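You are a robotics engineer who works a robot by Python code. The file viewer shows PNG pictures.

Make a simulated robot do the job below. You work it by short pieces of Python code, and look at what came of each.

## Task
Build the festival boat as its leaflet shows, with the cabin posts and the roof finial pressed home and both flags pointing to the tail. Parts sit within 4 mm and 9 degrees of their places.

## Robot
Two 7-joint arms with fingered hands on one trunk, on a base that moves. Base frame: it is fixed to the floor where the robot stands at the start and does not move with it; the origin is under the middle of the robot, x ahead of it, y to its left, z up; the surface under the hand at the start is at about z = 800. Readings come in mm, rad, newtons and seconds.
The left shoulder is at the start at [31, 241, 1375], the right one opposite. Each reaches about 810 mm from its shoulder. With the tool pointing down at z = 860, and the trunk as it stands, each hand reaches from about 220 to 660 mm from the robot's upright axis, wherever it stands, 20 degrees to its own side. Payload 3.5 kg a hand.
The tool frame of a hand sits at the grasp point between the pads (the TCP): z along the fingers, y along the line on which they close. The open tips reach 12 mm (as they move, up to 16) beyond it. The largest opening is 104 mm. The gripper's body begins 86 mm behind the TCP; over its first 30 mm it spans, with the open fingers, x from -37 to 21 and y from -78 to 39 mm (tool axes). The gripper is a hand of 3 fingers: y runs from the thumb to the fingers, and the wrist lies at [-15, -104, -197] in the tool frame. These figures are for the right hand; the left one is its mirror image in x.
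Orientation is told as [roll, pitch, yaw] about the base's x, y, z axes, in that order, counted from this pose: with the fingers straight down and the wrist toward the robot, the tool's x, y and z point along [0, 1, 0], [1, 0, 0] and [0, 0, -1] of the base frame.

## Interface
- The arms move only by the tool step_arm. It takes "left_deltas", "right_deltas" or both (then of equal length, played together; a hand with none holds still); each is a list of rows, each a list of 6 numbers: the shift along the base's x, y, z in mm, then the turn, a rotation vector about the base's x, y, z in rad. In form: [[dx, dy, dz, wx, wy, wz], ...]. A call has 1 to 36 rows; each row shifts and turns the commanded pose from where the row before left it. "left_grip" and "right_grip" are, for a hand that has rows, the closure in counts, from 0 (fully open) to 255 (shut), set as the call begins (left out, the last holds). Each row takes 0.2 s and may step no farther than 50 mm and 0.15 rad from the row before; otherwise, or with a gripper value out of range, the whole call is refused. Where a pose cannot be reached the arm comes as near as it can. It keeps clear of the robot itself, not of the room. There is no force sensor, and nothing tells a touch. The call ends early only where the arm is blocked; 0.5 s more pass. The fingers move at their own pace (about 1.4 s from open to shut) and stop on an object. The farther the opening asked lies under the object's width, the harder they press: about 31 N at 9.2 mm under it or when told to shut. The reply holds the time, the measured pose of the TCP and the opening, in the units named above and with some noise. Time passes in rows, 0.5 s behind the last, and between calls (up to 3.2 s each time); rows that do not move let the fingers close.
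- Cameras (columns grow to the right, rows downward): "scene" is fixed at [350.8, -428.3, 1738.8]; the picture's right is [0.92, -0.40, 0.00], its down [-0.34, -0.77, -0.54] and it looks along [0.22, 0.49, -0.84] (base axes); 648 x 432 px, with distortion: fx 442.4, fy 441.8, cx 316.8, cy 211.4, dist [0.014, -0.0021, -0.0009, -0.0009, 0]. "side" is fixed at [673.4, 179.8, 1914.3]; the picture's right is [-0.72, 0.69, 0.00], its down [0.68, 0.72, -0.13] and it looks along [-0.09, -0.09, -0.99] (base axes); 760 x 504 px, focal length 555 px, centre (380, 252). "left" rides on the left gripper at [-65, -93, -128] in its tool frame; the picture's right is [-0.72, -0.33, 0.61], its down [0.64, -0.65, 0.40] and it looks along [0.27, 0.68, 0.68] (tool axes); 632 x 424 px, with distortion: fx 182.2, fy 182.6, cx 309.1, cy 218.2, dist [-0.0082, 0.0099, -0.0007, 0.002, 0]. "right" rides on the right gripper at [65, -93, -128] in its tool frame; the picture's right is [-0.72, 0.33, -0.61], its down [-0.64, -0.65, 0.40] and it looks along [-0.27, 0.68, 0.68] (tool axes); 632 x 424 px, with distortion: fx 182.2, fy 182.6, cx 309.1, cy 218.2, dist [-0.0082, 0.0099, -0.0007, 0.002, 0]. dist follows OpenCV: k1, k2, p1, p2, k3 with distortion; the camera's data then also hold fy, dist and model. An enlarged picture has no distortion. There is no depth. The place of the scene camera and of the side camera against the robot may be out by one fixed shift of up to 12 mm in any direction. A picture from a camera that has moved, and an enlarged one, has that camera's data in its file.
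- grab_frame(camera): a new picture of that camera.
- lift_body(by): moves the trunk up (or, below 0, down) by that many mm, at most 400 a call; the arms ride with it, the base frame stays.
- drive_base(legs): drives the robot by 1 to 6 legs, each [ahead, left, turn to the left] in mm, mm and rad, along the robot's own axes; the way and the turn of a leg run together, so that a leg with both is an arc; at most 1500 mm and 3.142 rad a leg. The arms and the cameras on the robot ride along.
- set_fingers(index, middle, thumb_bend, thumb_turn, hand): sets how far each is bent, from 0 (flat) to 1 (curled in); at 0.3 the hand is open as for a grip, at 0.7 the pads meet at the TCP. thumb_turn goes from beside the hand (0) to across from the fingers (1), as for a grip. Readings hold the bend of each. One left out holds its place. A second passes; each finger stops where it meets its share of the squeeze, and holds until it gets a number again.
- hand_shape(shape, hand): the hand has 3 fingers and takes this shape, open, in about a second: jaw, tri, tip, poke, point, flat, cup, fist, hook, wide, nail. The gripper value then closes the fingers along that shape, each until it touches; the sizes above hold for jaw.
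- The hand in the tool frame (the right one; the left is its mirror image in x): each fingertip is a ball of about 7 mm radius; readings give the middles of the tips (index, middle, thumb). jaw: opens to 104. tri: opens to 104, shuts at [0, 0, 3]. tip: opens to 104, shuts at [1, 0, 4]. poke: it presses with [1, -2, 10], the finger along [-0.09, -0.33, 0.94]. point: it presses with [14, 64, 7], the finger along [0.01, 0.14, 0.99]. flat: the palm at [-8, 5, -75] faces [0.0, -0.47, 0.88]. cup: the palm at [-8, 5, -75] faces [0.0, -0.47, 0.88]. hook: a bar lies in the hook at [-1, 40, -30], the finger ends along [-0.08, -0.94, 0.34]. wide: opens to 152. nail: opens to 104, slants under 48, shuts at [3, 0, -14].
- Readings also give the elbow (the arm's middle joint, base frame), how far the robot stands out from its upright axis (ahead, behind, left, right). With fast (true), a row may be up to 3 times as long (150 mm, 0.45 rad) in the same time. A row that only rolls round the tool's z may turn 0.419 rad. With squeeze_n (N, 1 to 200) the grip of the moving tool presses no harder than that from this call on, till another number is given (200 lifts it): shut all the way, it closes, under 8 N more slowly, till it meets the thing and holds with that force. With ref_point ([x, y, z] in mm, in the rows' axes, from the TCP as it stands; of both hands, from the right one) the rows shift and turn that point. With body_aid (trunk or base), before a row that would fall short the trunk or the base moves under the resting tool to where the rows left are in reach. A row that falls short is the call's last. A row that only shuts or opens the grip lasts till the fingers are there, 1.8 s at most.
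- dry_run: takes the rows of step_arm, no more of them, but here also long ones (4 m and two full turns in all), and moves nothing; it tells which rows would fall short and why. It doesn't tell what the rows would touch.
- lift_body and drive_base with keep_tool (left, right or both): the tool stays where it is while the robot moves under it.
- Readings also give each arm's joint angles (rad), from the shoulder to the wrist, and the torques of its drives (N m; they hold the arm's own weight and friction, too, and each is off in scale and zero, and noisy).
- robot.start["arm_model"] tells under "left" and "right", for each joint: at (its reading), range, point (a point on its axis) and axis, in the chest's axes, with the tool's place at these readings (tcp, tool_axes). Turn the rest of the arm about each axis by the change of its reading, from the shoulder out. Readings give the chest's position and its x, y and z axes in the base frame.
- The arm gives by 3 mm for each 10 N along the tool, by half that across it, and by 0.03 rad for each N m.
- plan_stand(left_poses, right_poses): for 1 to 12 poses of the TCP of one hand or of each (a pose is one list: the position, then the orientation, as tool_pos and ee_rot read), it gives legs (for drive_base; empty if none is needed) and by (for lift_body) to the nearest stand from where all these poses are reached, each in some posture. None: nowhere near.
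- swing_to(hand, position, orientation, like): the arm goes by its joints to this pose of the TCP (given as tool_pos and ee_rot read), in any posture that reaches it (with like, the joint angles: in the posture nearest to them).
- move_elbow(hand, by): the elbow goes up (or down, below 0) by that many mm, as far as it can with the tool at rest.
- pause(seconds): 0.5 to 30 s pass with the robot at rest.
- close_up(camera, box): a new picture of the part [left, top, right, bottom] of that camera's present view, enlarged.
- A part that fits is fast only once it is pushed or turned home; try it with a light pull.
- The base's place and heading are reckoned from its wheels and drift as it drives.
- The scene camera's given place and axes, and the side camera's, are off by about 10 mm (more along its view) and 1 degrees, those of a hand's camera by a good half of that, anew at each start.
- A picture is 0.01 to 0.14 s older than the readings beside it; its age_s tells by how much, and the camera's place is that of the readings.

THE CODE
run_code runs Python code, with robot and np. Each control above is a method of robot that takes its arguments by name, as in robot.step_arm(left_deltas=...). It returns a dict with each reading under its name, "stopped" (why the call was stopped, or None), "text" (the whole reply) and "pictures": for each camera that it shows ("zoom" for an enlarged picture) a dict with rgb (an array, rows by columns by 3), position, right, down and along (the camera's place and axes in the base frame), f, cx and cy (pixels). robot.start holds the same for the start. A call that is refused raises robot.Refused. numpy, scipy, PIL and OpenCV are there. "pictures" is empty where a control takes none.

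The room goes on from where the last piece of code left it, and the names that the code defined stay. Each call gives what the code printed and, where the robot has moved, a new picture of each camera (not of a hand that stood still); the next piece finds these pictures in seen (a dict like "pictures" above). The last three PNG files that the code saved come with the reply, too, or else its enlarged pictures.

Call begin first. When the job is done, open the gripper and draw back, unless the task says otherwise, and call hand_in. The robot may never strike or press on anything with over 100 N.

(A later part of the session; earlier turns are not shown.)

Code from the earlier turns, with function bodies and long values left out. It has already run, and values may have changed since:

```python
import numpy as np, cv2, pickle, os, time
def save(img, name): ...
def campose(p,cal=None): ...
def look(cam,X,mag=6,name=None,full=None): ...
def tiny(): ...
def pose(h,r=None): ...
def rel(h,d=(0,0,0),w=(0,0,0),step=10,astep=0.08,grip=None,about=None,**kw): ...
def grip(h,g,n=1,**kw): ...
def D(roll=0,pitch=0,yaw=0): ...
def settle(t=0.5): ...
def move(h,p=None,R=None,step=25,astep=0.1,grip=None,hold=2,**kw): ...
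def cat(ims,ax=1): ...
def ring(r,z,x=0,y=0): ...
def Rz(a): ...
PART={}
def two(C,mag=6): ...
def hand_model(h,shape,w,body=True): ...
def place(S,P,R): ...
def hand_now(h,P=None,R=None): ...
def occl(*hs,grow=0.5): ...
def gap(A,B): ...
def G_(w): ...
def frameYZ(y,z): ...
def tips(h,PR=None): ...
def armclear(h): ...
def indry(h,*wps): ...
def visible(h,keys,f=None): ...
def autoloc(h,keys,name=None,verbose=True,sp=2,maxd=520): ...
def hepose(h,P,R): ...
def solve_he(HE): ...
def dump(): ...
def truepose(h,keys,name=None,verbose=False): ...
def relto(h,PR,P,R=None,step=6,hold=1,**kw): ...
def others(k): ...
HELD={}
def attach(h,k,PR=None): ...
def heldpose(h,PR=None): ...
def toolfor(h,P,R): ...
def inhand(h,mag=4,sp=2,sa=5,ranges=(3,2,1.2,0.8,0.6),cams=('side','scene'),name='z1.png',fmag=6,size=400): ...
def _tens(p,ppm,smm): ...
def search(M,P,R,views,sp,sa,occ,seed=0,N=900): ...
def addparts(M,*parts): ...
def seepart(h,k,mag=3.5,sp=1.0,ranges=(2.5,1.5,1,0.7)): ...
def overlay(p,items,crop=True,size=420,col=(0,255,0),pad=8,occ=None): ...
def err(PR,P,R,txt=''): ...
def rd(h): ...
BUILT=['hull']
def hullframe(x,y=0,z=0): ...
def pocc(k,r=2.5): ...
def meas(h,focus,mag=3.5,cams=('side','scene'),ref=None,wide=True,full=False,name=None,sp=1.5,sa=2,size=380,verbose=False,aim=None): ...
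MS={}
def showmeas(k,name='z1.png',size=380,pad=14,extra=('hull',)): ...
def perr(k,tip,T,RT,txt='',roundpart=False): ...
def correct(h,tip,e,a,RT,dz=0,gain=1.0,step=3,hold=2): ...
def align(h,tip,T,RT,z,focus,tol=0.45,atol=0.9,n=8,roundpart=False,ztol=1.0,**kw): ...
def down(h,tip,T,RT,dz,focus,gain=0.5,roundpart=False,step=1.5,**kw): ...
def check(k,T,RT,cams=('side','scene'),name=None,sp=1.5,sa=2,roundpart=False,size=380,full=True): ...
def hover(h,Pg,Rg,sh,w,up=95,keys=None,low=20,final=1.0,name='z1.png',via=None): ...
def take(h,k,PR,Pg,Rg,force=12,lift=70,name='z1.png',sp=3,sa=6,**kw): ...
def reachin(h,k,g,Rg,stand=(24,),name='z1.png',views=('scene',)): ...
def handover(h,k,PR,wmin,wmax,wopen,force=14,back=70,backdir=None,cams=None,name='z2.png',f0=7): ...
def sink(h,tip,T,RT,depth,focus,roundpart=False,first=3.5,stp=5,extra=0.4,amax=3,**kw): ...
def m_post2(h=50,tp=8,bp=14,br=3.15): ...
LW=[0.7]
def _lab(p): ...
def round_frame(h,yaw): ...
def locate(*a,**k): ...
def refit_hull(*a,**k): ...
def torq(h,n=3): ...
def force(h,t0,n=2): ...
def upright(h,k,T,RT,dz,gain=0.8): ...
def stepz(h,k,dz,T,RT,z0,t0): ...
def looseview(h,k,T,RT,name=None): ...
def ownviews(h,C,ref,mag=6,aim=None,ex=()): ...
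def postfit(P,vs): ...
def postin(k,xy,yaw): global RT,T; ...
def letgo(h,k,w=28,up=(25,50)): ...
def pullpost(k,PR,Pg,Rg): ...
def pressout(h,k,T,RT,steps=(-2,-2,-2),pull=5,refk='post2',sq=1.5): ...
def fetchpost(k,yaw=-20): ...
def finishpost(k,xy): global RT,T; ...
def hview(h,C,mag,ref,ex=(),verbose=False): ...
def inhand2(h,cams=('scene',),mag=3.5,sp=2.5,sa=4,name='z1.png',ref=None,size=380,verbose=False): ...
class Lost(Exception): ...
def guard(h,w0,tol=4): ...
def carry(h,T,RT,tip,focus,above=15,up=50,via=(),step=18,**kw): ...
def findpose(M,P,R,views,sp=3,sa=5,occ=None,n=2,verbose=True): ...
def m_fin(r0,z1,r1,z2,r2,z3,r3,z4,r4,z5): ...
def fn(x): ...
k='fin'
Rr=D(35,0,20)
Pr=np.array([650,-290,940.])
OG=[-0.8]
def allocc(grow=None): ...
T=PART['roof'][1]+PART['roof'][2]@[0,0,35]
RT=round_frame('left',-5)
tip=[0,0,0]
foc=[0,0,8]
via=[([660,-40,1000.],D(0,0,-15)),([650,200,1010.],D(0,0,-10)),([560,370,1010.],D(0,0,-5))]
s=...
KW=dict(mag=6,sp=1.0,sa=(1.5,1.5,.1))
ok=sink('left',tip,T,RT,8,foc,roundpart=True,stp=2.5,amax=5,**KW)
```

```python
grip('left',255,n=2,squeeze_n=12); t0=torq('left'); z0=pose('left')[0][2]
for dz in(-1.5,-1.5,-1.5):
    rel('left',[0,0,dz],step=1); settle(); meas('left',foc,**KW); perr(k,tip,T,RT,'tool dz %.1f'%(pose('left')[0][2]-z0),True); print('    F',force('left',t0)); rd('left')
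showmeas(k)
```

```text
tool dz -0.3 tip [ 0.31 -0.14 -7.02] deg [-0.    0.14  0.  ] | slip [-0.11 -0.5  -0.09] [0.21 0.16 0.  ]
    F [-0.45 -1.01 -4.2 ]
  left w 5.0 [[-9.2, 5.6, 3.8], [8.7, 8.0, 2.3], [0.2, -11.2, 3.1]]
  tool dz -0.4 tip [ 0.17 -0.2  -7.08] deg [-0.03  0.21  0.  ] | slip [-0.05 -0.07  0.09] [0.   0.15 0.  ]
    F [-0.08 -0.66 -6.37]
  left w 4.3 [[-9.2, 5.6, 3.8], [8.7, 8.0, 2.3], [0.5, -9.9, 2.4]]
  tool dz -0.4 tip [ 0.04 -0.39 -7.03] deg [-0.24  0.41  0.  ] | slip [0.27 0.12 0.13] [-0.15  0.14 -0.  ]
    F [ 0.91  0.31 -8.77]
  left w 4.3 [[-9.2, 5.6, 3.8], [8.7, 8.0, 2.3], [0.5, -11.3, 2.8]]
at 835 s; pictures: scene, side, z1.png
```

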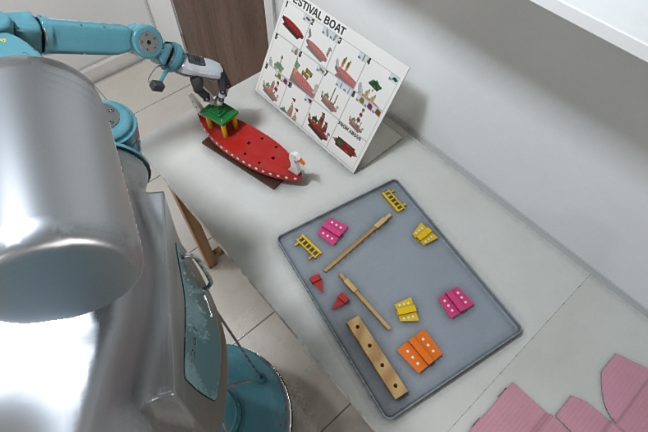

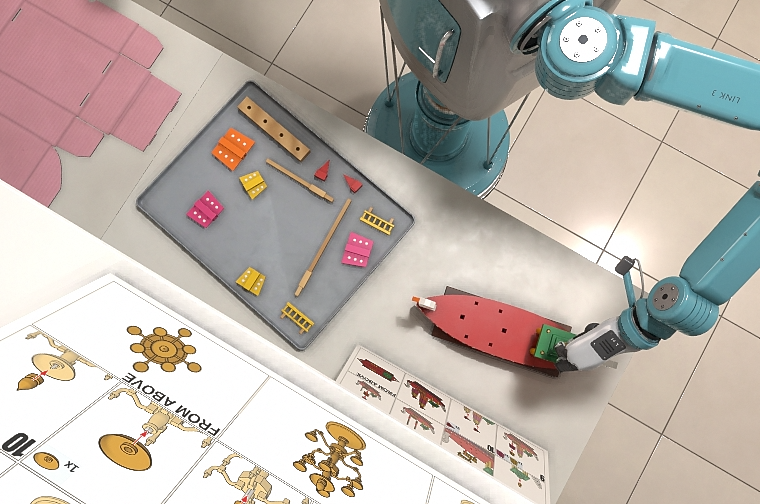

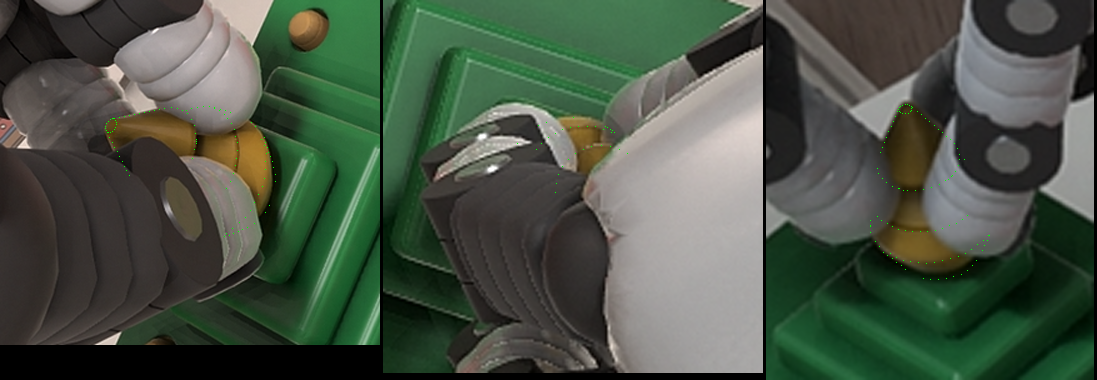

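```python
grip('left',255,n=2,squeeze_n=6); rel('left',[0,0,7.4],step=1.5); settle()
def roofz():
    M,P,R=PART['roof']; o=LW[0]; LW[0]=0.7; P2,R2=findpose(M,P,R,two(P+[0,0,10]),(.7,.7,3),(1.5,1.5,.5),allocc(1)+pocc('fin'),verbose=False); LW[0]=o; return P2,R2
def finz():
    M,P,R=PART['fin']; vs=two(P+[0,0,10])+[hview('left',P+[0,0,10],6,[b for b in BUILT if b!='roof'],['fin','roof'])]; return findpose(M,P,R,vs,(.7,.7,3),(1,1,.1),allocc(),verbose=False)[0]
a,fa=roofz(),finz(); z1=pose('left')[0][2]
rel('left',[0,0,3.5],step=0.7); settle(); b,fb=roofz(),finz()
print('hand',pose('left')[0][2]-z1,'roof',b[0]-a[0],b[0]-PART['roof'][1],'finial',fb-fa,'finial over roof',b[1].T@(fb-b[0]),a[1].T@(fa-a[0]))
save(cat([look(c,PART['roof'][1]+[0,0,10],6 if c=='scene' else 3.5)['rgb'] for c in('scene','left')]),'z1.png')
```

```text
hand 2.8999999999999773 roof [-0.41 -0.41  3.24] [ 0.26 -0.16  3.66] finial [-0.6   0.2   3.31] finial over roof [-0.04 -0.16 27.71] [-0.17 -0.21 27.63]
at 839 s; pictures: scene, left, side, z1.png
```

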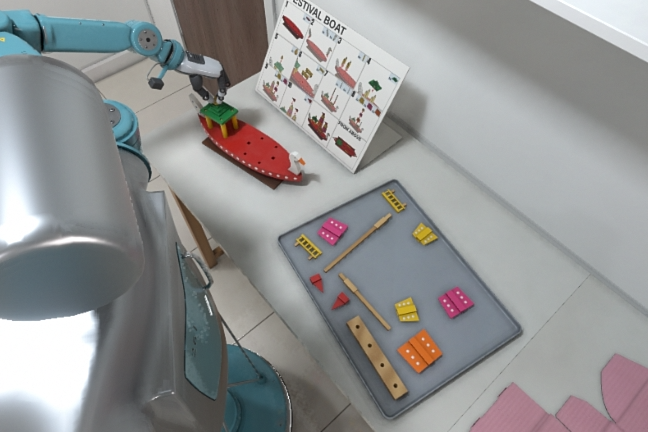

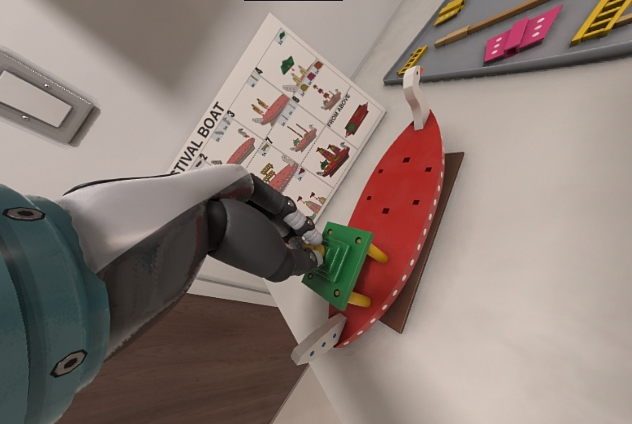

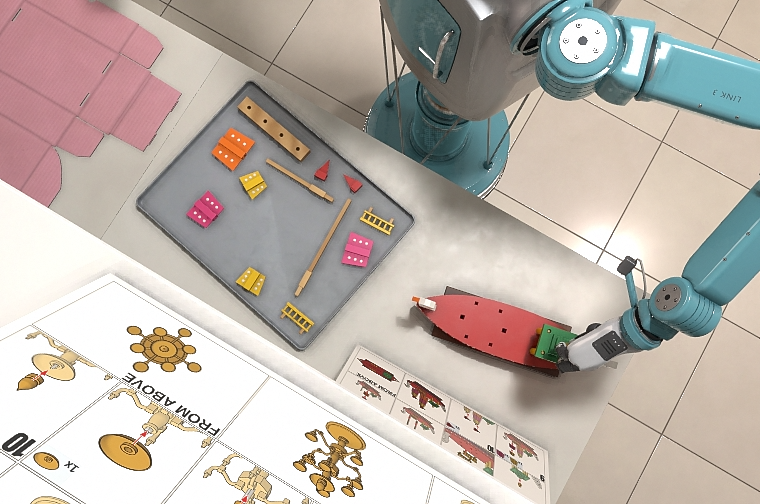

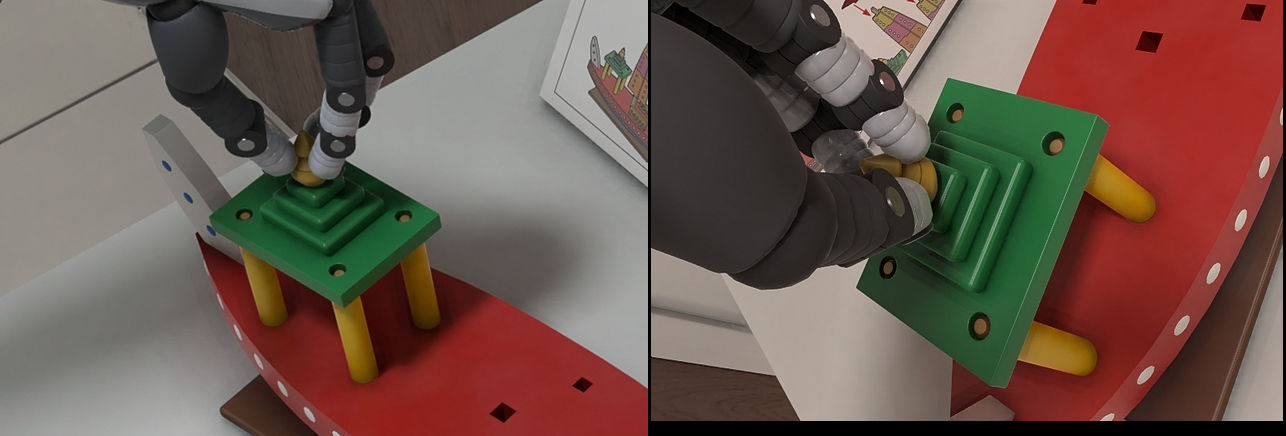

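```python
rel('left',[0,0,-5.2],step=0.8); settle(); letgo('left',k,w=30,up=(25,40)); OG[0]=-0.8
move('left',[500,330,1030],D(0,0,10)); settle()
LW[0]=0.7; T,RH=hullframe(-85.5,0,51.9); check('roof',T,RH if PART['roof'][2][:,0]@RH[:,0]>0 else RH@Rz(180),cams=('side','scene','left'))
check('tail',*hullframe(-155),cams=('side','scene','left'),name='z2.png')
LW[0]=0.4; PART['fin'][1:]=[PART['roof'][1]+[0,0,27.7],RH]; check('fin',T+[0,0,28],RH,cams=('side','scene','left'),sa=(2,2,.1),roundpart=True,name='z1.png'); BUILT.append('fin'); dump()
```

```text
hull moved [0.04 0.02 0.  ] deg 0.00
  fit side 613/861, scene 497/943, left 595/1017
  moved [ 0.02  0.01 -0.   -0.02  0.07  0.01] sd [0.05 0.1  0.14 0.18 0.23 0.13]
  roof origin tip [-0.12  0.36 -0.03] deg [0.59 0.2  0.08] | slip
  fit side 206/301, scene 108/145, left 172/229
  moved [-0.02  0.05 -0.01  0.18  0.01 -0.11] sd [0.14 0.28 0.28 0.79 0.4  0.41]
  tail origin tip [-0.46 -0.03  0.77] deg [ 0.75 -1.03 -0.66] | slip
  fit side 92/122, scene 103/152, left 93/144
  moved [-0.01 -0.03  0.16  0.41  0.03 -0.  ] sd [0.12 0.25 0.36 1.14 1.05 0.1 ]
  fin origin tip [-0.08 -0.44  0.59] deg [-0.25  0.06  0.  ] | slip
at 848 s; pictures: scene, left, side, z2.png, z1.png
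```

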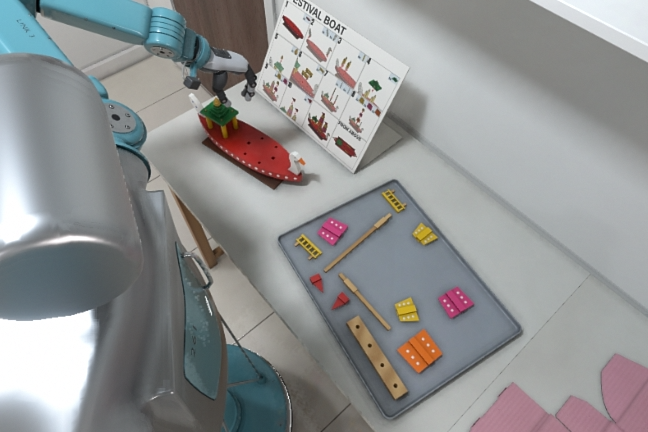

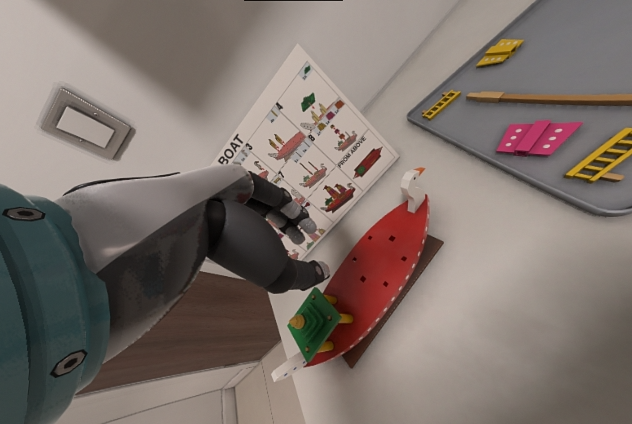

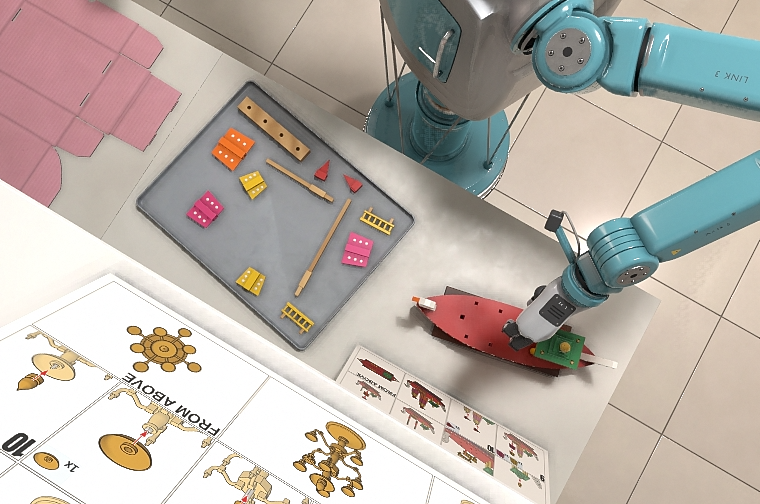

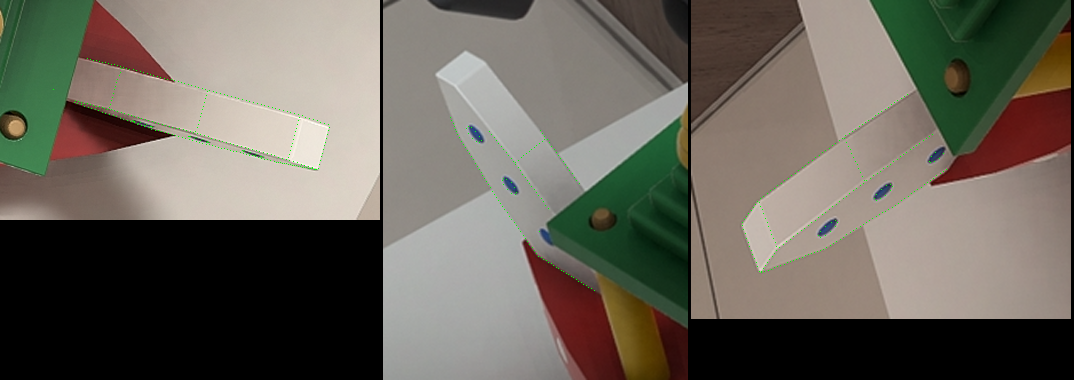

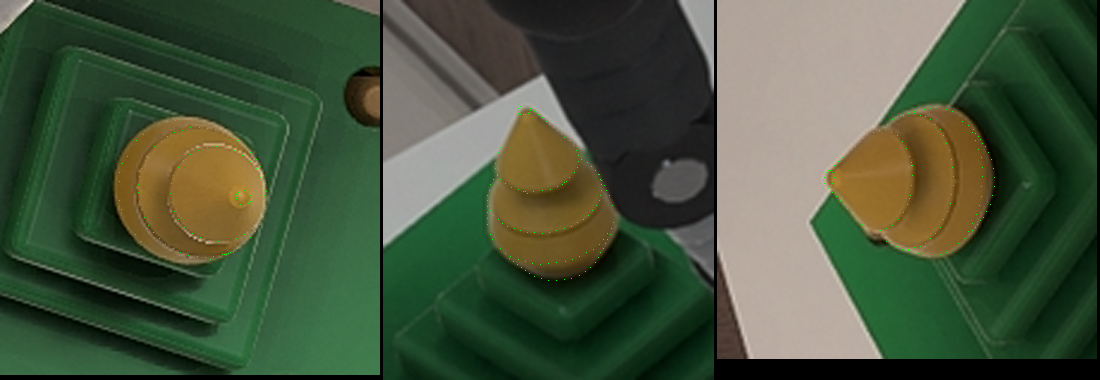

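```python
MR=PART['railA'][0]
for nameA,yA in [('index at top',1),('thumb at top',-1)]:
    RA=frameYZ([0,0,yA],[0,-1,0])
    for xa,xb in [(-10,21),(10,-21)]:
        PA=np.array([xa,0,11.])+RA[:,2]*11-RA[:,0]*2.3
        for yB,nb in[(-1,'B thumb on A side'),(1,'B fingers on A side')]:
            RB=frameYZ([0,yB,0],[0,0,-1]); PB=np.array([xb,0,22.3]); A=place(hand_model('right','nail',20),PA,RA)
            print(nameA,'B on A x side %+d'%np.sign((PB-PA)@RA[:,0]),nb,'rail toward Bx %+d'%np.sign(-xb*RB[0,0]),[round(float(gap(A,place(hand_model('left','tri',w),PB+[0,0,dz],RB))),1) for w,dz in[(6,0),(20,0),(20,12),(20,30)]],'A opened',round(float(gap(place(hand_model('right','nail',32),PA,RA),place(hand_model('left','tri',6),PB,RB))),1))
tiny()
```

```text
index at top B on A x side +1 B thumb on A side rail toward Bx -1 [4.0, 3.9, 4.8, 6.3] A opened 3.9
index at top B on A x side +1 B fingers on A side rail toward Bx +1 [-8.2, -8.4, -6.8, -4.1] A opened -8.5
index at top B on A x side -1 B thumb on A side rail toward Bx +1 [-4.3, -4.6, -3.0, 2.1] A opened -4.3
index at top B on A x side -1 B fingers on A side rail toward Bx -1 [-16.2, -15.5, -13.4, -4.8] A opened -16.2
thumb at top B on A x side -1 B thumb on A side rail toward Bx -1 [7.5, 5.1, 8.4, 10.7] A opened 7.4
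thumb at top B on A x side -1 B fingers on A side rail toward Bx +1 [-4.6, -4.9, -3.2, 0.2] A opened -4.9
thumb at top B on A x side +1 B thumb on A side rail toward Bx +1 [9.9, 9.9, 12.9, 15.2] A opened 9.9
thumb at top B on A x side +1 B fingers on A side rail toward Bx -1 [-2.0, -2.1, 0.0, 4.6] A opened -1.6
at 848 s; pictures: t.png
```

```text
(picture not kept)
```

```python
import time
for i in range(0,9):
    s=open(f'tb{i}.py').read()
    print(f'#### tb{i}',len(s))
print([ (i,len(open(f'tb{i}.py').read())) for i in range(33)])
import ast
DEF={}
for i in range(33):
    s=open(f'tb{i}.py').read()
    try:
        t=ast.parse(s)
    except Exception as e:
        print(i,e); continue
    for n in t.body:
        if isinstance(n,(ast.FunctionDef,ast.ClassDef)):
            DEF[n.name]=(i,ast.get_source_segment(s,n))
print({k:v[0] for k,v in DEF.items()})
def src(*ns):
    for n in ns:
        print(DEF[n][1] if n in DEF else f'# {n}: none')
src('pose','state','D','frameYZ','move','rel','relto','grip','shape','settle','indry','swing','reach','chest_at','armclear','tips')
```

```text
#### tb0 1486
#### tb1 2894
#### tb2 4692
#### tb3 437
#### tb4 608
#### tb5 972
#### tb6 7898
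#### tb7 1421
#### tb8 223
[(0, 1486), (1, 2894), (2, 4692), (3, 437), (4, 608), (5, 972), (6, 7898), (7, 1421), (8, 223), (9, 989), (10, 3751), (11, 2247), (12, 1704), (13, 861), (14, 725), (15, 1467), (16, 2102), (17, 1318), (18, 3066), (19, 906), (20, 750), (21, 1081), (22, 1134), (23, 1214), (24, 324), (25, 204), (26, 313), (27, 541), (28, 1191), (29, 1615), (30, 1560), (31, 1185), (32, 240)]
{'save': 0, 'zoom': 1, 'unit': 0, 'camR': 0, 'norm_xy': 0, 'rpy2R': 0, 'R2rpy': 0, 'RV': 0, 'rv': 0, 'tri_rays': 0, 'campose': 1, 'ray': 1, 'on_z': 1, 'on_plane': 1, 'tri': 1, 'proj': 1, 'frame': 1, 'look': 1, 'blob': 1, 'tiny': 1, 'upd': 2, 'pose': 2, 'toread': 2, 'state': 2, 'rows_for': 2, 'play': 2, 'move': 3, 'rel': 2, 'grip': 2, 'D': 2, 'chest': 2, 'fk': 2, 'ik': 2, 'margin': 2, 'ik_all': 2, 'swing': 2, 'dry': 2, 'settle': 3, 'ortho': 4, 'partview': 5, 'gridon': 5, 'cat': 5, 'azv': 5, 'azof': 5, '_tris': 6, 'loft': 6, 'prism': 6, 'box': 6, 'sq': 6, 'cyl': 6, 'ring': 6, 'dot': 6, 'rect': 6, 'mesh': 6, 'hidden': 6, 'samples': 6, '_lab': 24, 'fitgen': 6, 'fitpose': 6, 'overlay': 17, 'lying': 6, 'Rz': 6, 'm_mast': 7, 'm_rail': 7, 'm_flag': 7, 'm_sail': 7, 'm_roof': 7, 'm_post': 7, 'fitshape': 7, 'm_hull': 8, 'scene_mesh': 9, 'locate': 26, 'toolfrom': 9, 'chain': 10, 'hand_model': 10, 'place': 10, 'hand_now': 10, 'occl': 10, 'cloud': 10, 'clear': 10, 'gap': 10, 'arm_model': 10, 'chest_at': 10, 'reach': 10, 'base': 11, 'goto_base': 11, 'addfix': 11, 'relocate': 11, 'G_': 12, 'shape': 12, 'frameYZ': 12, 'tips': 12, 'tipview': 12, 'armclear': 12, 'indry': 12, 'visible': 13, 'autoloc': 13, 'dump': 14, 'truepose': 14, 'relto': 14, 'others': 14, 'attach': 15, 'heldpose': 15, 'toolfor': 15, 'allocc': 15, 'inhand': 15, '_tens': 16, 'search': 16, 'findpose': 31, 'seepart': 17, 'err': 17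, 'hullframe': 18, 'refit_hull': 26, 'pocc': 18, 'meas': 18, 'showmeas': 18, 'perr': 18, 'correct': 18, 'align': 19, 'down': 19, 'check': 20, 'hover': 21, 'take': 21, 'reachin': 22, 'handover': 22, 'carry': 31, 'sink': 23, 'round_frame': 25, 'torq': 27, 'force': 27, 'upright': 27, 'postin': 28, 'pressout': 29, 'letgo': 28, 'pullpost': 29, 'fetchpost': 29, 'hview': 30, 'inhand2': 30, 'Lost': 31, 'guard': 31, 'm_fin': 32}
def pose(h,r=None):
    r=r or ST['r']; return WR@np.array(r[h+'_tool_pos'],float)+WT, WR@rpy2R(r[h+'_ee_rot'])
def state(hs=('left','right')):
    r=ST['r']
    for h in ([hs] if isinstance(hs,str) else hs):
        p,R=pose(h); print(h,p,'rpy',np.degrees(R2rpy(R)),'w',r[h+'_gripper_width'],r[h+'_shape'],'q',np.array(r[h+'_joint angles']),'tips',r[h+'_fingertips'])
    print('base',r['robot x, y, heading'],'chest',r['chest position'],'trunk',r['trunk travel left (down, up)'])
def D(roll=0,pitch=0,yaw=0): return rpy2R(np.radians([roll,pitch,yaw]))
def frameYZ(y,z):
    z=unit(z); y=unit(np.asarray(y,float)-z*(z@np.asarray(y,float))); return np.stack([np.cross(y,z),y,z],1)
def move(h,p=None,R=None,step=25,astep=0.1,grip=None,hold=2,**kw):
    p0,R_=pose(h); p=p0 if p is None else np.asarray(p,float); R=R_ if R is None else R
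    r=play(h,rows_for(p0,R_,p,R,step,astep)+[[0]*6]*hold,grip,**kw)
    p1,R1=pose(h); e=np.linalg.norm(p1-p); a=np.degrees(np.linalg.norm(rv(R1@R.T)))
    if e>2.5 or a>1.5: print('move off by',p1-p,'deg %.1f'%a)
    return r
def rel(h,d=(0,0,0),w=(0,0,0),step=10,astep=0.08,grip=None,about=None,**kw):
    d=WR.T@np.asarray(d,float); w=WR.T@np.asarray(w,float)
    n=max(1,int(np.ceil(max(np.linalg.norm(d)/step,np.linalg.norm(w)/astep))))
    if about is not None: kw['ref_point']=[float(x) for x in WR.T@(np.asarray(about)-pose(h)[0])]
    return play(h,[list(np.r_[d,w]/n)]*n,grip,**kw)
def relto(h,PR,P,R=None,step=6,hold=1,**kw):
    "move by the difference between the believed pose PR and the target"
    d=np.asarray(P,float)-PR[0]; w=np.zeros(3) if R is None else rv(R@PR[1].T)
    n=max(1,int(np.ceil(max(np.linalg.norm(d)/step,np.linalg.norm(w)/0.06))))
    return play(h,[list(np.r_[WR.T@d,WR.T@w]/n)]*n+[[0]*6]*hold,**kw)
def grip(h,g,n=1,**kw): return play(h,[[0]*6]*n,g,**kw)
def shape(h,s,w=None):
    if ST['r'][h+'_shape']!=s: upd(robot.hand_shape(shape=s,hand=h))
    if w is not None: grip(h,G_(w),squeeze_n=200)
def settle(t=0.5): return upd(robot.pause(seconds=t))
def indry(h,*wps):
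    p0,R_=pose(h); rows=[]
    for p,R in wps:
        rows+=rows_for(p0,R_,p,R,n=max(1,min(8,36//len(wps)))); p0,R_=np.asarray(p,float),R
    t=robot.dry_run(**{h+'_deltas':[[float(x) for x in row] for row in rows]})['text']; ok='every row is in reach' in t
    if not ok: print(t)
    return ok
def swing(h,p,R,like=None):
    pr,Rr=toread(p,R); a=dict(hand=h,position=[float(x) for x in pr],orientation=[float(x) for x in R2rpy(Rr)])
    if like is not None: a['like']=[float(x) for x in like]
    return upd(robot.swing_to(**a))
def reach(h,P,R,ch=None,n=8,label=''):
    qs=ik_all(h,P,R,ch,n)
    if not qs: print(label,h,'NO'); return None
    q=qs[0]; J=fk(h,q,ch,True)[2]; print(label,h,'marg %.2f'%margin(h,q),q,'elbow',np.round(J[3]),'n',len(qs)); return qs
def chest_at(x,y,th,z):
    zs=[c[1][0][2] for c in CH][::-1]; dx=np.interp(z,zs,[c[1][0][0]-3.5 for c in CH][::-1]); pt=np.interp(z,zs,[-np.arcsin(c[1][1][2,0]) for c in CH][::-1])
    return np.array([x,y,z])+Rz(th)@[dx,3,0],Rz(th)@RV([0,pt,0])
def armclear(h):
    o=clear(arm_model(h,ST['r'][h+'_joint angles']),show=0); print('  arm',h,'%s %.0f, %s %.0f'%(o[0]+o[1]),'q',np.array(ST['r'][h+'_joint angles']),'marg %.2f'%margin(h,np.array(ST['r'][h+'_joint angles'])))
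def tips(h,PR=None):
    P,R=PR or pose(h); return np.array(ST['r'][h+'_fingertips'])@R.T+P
at 848 s; pictures: none, as the robot has not moved
```

```python
src('hand_model','place','hand_now','gap','clear','look','hover','take','attach','heldpose','toolfor','inhand2','handover','reachin')
```

```text
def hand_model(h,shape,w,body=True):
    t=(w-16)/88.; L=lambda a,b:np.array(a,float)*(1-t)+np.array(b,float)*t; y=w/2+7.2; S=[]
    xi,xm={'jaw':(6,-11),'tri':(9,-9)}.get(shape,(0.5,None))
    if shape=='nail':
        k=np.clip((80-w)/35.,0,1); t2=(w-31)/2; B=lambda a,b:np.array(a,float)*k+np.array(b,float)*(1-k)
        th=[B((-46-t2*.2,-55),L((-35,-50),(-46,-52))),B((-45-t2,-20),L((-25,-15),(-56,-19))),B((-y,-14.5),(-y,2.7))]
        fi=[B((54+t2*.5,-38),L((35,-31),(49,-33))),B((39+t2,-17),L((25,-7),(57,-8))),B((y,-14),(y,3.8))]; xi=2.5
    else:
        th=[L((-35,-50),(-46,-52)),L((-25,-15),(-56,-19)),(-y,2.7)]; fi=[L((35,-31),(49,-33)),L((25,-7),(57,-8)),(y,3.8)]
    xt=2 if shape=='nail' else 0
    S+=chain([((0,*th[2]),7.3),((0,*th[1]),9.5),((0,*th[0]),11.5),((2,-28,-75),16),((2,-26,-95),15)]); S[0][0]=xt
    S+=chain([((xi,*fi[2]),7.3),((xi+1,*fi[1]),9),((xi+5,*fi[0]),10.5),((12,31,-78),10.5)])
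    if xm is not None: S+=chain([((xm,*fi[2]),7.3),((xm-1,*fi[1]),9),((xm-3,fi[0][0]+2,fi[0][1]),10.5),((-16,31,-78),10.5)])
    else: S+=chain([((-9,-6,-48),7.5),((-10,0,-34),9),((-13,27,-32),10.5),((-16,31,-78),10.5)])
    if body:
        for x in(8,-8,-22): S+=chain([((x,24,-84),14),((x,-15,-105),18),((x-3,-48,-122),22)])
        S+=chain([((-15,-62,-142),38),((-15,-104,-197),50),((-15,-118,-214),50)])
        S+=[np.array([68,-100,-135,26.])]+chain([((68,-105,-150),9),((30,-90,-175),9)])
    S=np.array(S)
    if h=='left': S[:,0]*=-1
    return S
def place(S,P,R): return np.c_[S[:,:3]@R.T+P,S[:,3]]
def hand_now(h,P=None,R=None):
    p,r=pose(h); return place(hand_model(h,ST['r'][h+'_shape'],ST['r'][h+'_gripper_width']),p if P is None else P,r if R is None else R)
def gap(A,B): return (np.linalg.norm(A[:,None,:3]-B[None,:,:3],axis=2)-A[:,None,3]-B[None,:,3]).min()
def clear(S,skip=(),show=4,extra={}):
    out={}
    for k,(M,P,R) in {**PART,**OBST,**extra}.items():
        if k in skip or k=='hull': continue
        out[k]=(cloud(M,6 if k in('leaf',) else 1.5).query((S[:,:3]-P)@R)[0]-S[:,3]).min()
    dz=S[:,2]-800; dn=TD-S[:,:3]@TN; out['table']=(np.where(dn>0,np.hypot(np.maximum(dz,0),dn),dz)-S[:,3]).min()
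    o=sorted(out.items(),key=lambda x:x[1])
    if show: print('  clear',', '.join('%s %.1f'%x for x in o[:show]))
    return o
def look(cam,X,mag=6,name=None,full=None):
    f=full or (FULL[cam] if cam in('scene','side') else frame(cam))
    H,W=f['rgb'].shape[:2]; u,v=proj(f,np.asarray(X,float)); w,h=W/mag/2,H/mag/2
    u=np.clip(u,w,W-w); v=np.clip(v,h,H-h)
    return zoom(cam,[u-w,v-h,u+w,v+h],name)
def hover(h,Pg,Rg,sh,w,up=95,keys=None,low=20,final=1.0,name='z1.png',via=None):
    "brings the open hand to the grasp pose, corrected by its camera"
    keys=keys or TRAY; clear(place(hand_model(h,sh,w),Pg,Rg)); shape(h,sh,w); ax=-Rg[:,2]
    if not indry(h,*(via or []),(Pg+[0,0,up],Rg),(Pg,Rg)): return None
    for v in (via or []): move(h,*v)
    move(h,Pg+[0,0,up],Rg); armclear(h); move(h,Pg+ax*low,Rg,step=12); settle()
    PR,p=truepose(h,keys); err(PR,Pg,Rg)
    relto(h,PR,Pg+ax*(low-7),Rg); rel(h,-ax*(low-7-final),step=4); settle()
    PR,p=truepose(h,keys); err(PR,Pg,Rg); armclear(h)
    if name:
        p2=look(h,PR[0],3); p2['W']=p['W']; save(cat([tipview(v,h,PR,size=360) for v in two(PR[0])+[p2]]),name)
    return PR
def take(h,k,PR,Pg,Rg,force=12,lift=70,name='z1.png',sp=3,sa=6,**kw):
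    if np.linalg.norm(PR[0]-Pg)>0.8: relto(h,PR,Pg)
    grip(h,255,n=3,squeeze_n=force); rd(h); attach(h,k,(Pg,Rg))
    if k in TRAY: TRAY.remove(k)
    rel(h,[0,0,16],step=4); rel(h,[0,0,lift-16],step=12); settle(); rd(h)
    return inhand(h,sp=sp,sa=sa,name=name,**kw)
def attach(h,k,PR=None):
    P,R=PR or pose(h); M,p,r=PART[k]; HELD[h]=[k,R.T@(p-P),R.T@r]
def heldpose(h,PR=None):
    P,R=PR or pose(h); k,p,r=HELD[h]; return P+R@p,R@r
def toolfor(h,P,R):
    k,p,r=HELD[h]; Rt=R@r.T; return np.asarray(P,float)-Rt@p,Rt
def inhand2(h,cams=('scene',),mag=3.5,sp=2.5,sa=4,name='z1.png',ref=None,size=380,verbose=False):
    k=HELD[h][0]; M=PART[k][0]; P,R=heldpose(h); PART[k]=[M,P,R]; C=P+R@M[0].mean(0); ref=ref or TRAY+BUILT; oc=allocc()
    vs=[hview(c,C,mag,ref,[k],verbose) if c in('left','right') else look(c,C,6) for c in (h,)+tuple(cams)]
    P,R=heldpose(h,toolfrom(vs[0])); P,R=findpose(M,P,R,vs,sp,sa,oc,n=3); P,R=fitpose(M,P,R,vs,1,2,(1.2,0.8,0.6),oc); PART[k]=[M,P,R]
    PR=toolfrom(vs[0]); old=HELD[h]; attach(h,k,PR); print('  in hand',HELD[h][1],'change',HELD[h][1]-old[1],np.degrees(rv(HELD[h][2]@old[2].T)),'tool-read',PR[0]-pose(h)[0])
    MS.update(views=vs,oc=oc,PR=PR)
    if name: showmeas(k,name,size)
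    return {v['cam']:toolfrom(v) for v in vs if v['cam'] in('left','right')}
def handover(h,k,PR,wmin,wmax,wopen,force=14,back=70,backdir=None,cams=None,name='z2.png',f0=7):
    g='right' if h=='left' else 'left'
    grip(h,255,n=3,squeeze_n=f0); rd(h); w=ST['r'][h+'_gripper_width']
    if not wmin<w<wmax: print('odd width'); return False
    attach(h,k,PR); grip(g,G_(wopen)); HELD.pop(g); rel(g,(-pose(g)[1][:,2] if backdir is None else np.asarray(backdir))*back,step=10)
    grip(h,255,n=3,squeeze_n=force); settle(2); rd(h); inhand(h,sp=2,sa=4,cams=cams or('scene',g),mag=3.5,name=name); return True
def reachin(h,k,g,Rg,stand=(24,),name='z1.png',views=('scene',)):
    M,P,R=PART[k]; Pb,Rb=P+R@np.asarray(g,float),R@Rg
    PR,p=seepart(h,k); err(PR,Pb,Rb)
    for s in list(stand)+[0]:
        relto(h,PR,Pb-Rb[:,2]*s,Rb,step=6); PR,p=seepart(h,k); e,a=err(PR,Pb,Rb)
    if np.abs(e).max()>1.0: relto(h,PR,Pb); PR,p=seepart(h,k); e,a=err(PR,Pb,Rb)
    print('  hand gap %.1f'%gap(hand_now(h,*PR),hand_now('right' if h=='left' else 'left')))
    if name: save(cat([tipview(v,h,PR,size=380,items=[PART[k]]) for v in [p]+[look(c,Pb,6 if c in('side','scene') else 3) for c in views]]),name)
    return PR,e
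at 848 s; pictures: none, as the robot has not moved
```

```python
src('hullframe','refit_hull','carry','meas','perr','correct','align','sink','down','showmeas','letgo','check','torq','force','autoloc','truepose','toolfrom','addfix','relocate','goto_base','locate','hview','ownviews')
```

```text
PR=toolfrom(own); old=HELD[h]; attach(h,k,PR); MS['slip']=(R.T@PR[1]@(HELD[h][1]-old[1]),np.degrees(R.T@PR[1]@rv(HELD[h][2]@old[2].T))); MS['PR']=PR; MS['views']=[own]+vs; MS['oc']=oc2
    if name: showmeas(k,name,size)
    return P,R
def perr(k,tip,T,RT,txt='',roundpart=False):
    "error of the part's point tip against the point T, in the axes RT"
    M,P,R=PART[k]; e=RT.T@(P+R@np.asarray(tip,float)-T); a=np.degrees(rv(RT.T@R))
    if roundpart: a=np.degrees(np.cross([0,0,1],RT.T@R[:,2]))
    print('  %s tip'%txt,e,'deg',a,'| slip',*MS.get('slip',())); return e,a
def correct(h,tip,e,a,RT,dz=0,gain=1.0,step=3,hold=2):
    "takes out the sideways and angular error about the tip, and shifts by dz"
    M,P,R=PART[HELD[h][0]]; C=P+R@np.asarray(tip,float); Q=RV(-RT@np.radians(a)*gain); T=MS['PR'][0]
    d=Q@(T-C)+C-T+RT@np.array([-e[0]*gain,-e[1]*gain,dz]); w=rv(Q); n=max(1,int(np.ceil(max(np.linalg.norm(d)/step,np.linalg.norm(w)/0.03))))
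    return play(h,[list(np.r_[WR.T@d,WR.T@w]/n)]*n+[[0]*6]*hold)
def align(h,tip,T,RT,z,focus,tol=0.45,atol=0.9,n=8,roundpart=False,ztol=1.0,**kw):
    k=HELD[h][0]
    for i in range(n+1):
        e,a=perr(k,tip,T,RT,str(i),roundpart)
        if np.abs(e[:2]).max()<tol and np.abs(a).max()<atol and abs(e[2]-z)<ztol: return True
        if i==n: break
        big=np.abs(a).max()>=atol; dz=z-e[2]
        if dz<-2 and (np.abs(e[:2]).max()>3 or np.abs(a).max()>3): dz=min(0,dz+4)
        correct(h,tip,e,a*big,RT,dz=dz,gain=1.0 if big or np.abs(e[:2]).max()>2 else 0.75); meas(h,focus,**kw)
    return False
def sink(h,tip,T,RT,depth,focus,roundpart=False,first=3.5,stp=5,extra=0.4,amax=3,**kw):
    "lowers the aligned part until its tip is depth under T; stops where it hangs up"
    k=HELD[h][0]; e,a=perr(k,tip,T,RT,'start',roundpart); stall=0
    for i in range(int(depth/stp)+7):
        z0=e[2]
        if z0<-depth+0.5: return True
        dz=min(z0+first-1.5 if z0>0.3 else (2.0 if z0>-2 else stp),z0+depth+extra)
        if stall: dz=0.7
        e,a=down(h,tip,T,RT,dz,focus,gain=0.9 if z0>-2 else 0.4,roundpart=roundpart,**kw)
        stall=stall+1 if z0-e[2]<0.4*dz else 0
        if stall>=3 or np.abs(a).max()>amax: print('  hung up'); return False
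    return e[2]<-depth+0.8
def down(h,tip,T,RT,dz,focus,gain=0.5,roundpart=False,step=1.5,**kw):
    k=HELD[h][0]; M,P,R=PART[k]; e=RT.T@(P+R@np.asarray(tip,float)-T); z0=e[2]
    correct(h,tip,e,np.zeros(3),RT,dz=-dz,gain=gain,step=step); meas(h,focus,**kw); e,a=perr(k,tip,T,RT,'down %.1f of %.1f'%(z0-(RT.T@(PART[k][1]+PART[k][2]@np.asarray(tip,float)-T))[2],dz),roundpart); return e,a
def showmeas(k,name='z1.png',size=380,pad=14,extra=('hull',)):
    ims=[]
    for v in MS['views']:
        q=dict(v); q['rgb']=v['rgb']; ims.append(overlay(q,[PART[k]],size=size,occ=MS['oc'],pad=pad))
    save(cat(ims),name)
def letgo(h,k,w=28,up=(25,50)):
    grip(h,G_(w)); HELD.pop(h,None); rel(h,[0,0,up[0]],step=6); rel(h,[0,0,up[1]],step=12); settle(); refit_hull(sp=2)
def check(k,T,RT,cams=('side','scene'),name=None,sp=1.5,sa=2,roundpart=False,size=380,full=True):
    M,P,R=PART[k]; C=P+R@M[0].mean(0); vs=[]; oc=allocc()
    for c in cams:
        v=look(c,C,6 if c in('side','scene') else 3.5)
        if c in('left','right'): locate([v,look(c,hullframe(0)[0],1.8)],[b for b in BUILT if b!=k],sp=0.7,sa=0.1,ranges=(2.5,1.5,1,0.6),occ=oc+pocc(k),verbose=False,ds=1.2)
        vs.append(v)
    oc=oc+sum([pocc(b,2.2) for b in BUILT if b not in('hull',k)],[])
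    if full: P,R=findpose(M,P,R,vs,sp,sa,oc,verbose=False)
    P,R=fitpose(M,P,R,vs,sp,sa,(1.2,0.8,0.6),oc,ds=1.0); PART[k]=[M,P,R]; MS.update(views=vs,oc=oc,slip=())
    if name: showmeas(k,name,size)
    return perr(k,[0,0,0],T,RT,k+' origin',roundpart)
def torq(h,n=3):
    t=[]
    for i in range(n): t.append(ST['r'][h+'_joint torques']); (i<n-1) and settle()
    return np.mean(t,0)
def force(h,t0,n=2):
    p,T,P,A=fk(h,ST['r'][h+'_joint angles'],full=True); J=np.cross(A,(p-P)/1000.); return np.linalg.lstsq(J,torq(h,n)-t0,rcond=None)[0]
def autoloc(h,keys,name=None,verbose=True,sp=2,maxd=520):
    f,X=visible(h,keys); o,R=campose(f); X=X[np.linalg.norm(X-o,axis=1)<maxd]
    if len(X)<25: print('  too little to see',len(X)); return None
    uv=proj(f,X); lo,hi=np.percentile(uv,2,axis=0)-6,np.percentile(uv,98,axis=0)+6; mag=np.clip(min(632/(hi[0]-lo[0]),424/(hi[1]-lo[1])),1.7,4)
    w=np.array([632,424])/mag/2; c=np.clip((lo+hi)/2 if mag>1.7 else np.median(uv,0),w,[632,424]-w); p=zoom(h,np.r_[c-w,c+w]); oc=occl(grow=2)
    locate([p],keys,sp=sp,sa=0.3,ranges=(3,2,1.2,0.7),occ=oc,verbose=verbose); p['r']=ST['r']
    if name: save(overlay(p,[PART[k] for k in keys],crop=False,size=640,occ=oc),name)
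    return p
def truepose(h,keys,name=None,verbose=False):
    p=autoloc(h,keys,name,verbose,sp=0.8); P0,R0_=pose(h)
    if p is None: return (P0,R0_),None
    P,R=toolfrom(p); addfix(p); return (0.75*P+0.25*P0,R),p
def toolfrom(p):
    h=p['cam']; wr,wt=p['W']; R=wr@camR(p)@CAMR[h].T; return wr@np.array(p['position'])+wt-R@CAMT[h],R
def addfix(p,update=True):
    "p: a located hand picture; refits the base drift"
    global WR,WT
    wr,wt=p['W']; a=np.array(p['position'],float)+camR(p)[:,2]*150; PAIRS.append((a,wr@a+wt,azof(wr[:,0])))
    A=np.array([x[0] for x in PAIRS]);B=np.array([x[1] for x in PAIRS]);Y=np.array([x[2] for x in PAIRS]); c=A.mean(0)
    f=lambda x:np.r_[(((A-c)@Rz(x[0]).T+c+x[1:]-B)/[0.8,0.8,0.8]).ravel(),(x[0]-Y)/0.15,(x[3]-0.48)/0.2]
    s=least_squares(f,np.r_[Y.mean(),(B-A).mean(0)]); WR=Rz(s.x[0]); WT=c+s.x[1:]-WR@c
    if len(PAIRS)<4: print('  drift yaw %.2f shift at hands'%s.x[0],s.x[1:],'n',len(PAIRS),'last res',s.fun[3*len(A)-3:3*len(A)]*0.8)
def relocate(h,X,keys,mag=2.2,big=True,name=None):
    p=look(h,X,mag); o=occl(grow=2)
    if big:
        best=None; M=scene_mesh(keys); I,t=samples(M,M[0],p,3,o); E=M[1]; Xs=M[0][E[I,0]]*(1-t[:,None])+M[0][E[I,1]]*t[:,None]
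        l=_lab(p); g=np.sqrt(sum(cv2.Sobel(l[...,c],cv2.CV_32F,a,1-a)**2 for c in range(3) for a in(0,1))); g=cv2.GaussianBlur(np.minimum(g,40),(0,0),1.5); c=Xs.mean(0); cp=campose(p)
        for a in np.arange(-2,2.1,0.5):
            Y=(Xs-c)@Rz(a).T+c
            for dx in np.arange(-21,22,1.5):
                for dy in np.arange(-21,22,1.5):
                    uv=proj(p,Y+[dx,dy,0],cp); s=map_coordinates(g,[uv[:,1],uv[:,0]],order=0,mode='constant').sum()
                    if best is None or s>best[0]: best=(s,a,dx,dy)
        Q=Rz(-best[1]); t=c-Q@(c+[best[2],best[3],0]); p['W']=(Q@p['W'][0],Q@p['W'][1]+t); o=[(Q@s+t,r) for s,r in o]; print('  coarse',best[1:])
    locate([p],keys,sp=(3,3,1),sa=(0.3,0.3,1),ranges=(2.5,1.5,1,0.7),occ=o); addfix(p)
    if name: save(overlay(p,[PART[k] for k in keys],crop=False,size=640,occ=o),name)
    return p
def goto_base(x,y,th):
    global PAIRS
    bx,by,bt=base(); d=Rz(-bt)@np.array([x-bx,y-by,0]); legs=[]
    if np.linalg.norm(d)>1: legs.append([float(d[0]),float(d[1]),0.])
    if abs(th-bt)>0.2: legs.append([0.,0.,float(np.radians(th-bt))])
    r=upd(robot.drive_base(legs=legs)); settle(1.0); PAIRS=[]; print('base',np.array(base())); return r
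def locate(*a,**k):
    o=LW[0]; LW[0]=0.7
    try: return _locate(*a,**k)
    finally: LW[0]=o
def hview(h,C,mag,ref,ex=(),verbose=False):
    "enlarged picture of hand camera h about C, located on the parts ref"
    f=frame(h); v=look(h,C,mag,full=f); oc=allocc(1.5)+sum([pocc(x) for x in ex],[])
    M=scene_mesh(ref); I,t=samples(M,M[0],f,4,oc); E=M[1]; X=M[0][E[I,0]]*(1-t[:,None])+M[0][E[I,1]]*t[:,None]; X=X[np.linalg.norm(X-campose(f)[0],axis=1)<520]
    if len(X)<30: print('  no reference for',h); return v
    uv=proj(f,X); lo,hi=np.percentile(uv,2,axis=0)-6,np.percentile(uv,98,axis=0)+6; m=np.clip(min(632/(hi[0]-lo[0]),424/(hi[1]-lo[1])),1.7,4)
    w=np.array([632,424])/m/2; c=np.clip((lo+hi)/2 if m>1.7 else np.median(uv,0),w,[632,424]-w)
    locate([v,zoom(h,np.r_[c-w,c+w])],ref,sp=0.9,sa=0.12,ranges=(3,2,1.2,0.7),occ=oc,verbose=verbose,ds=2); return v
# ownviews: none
at 848 s; pictures: none, as the robot has not moved
```

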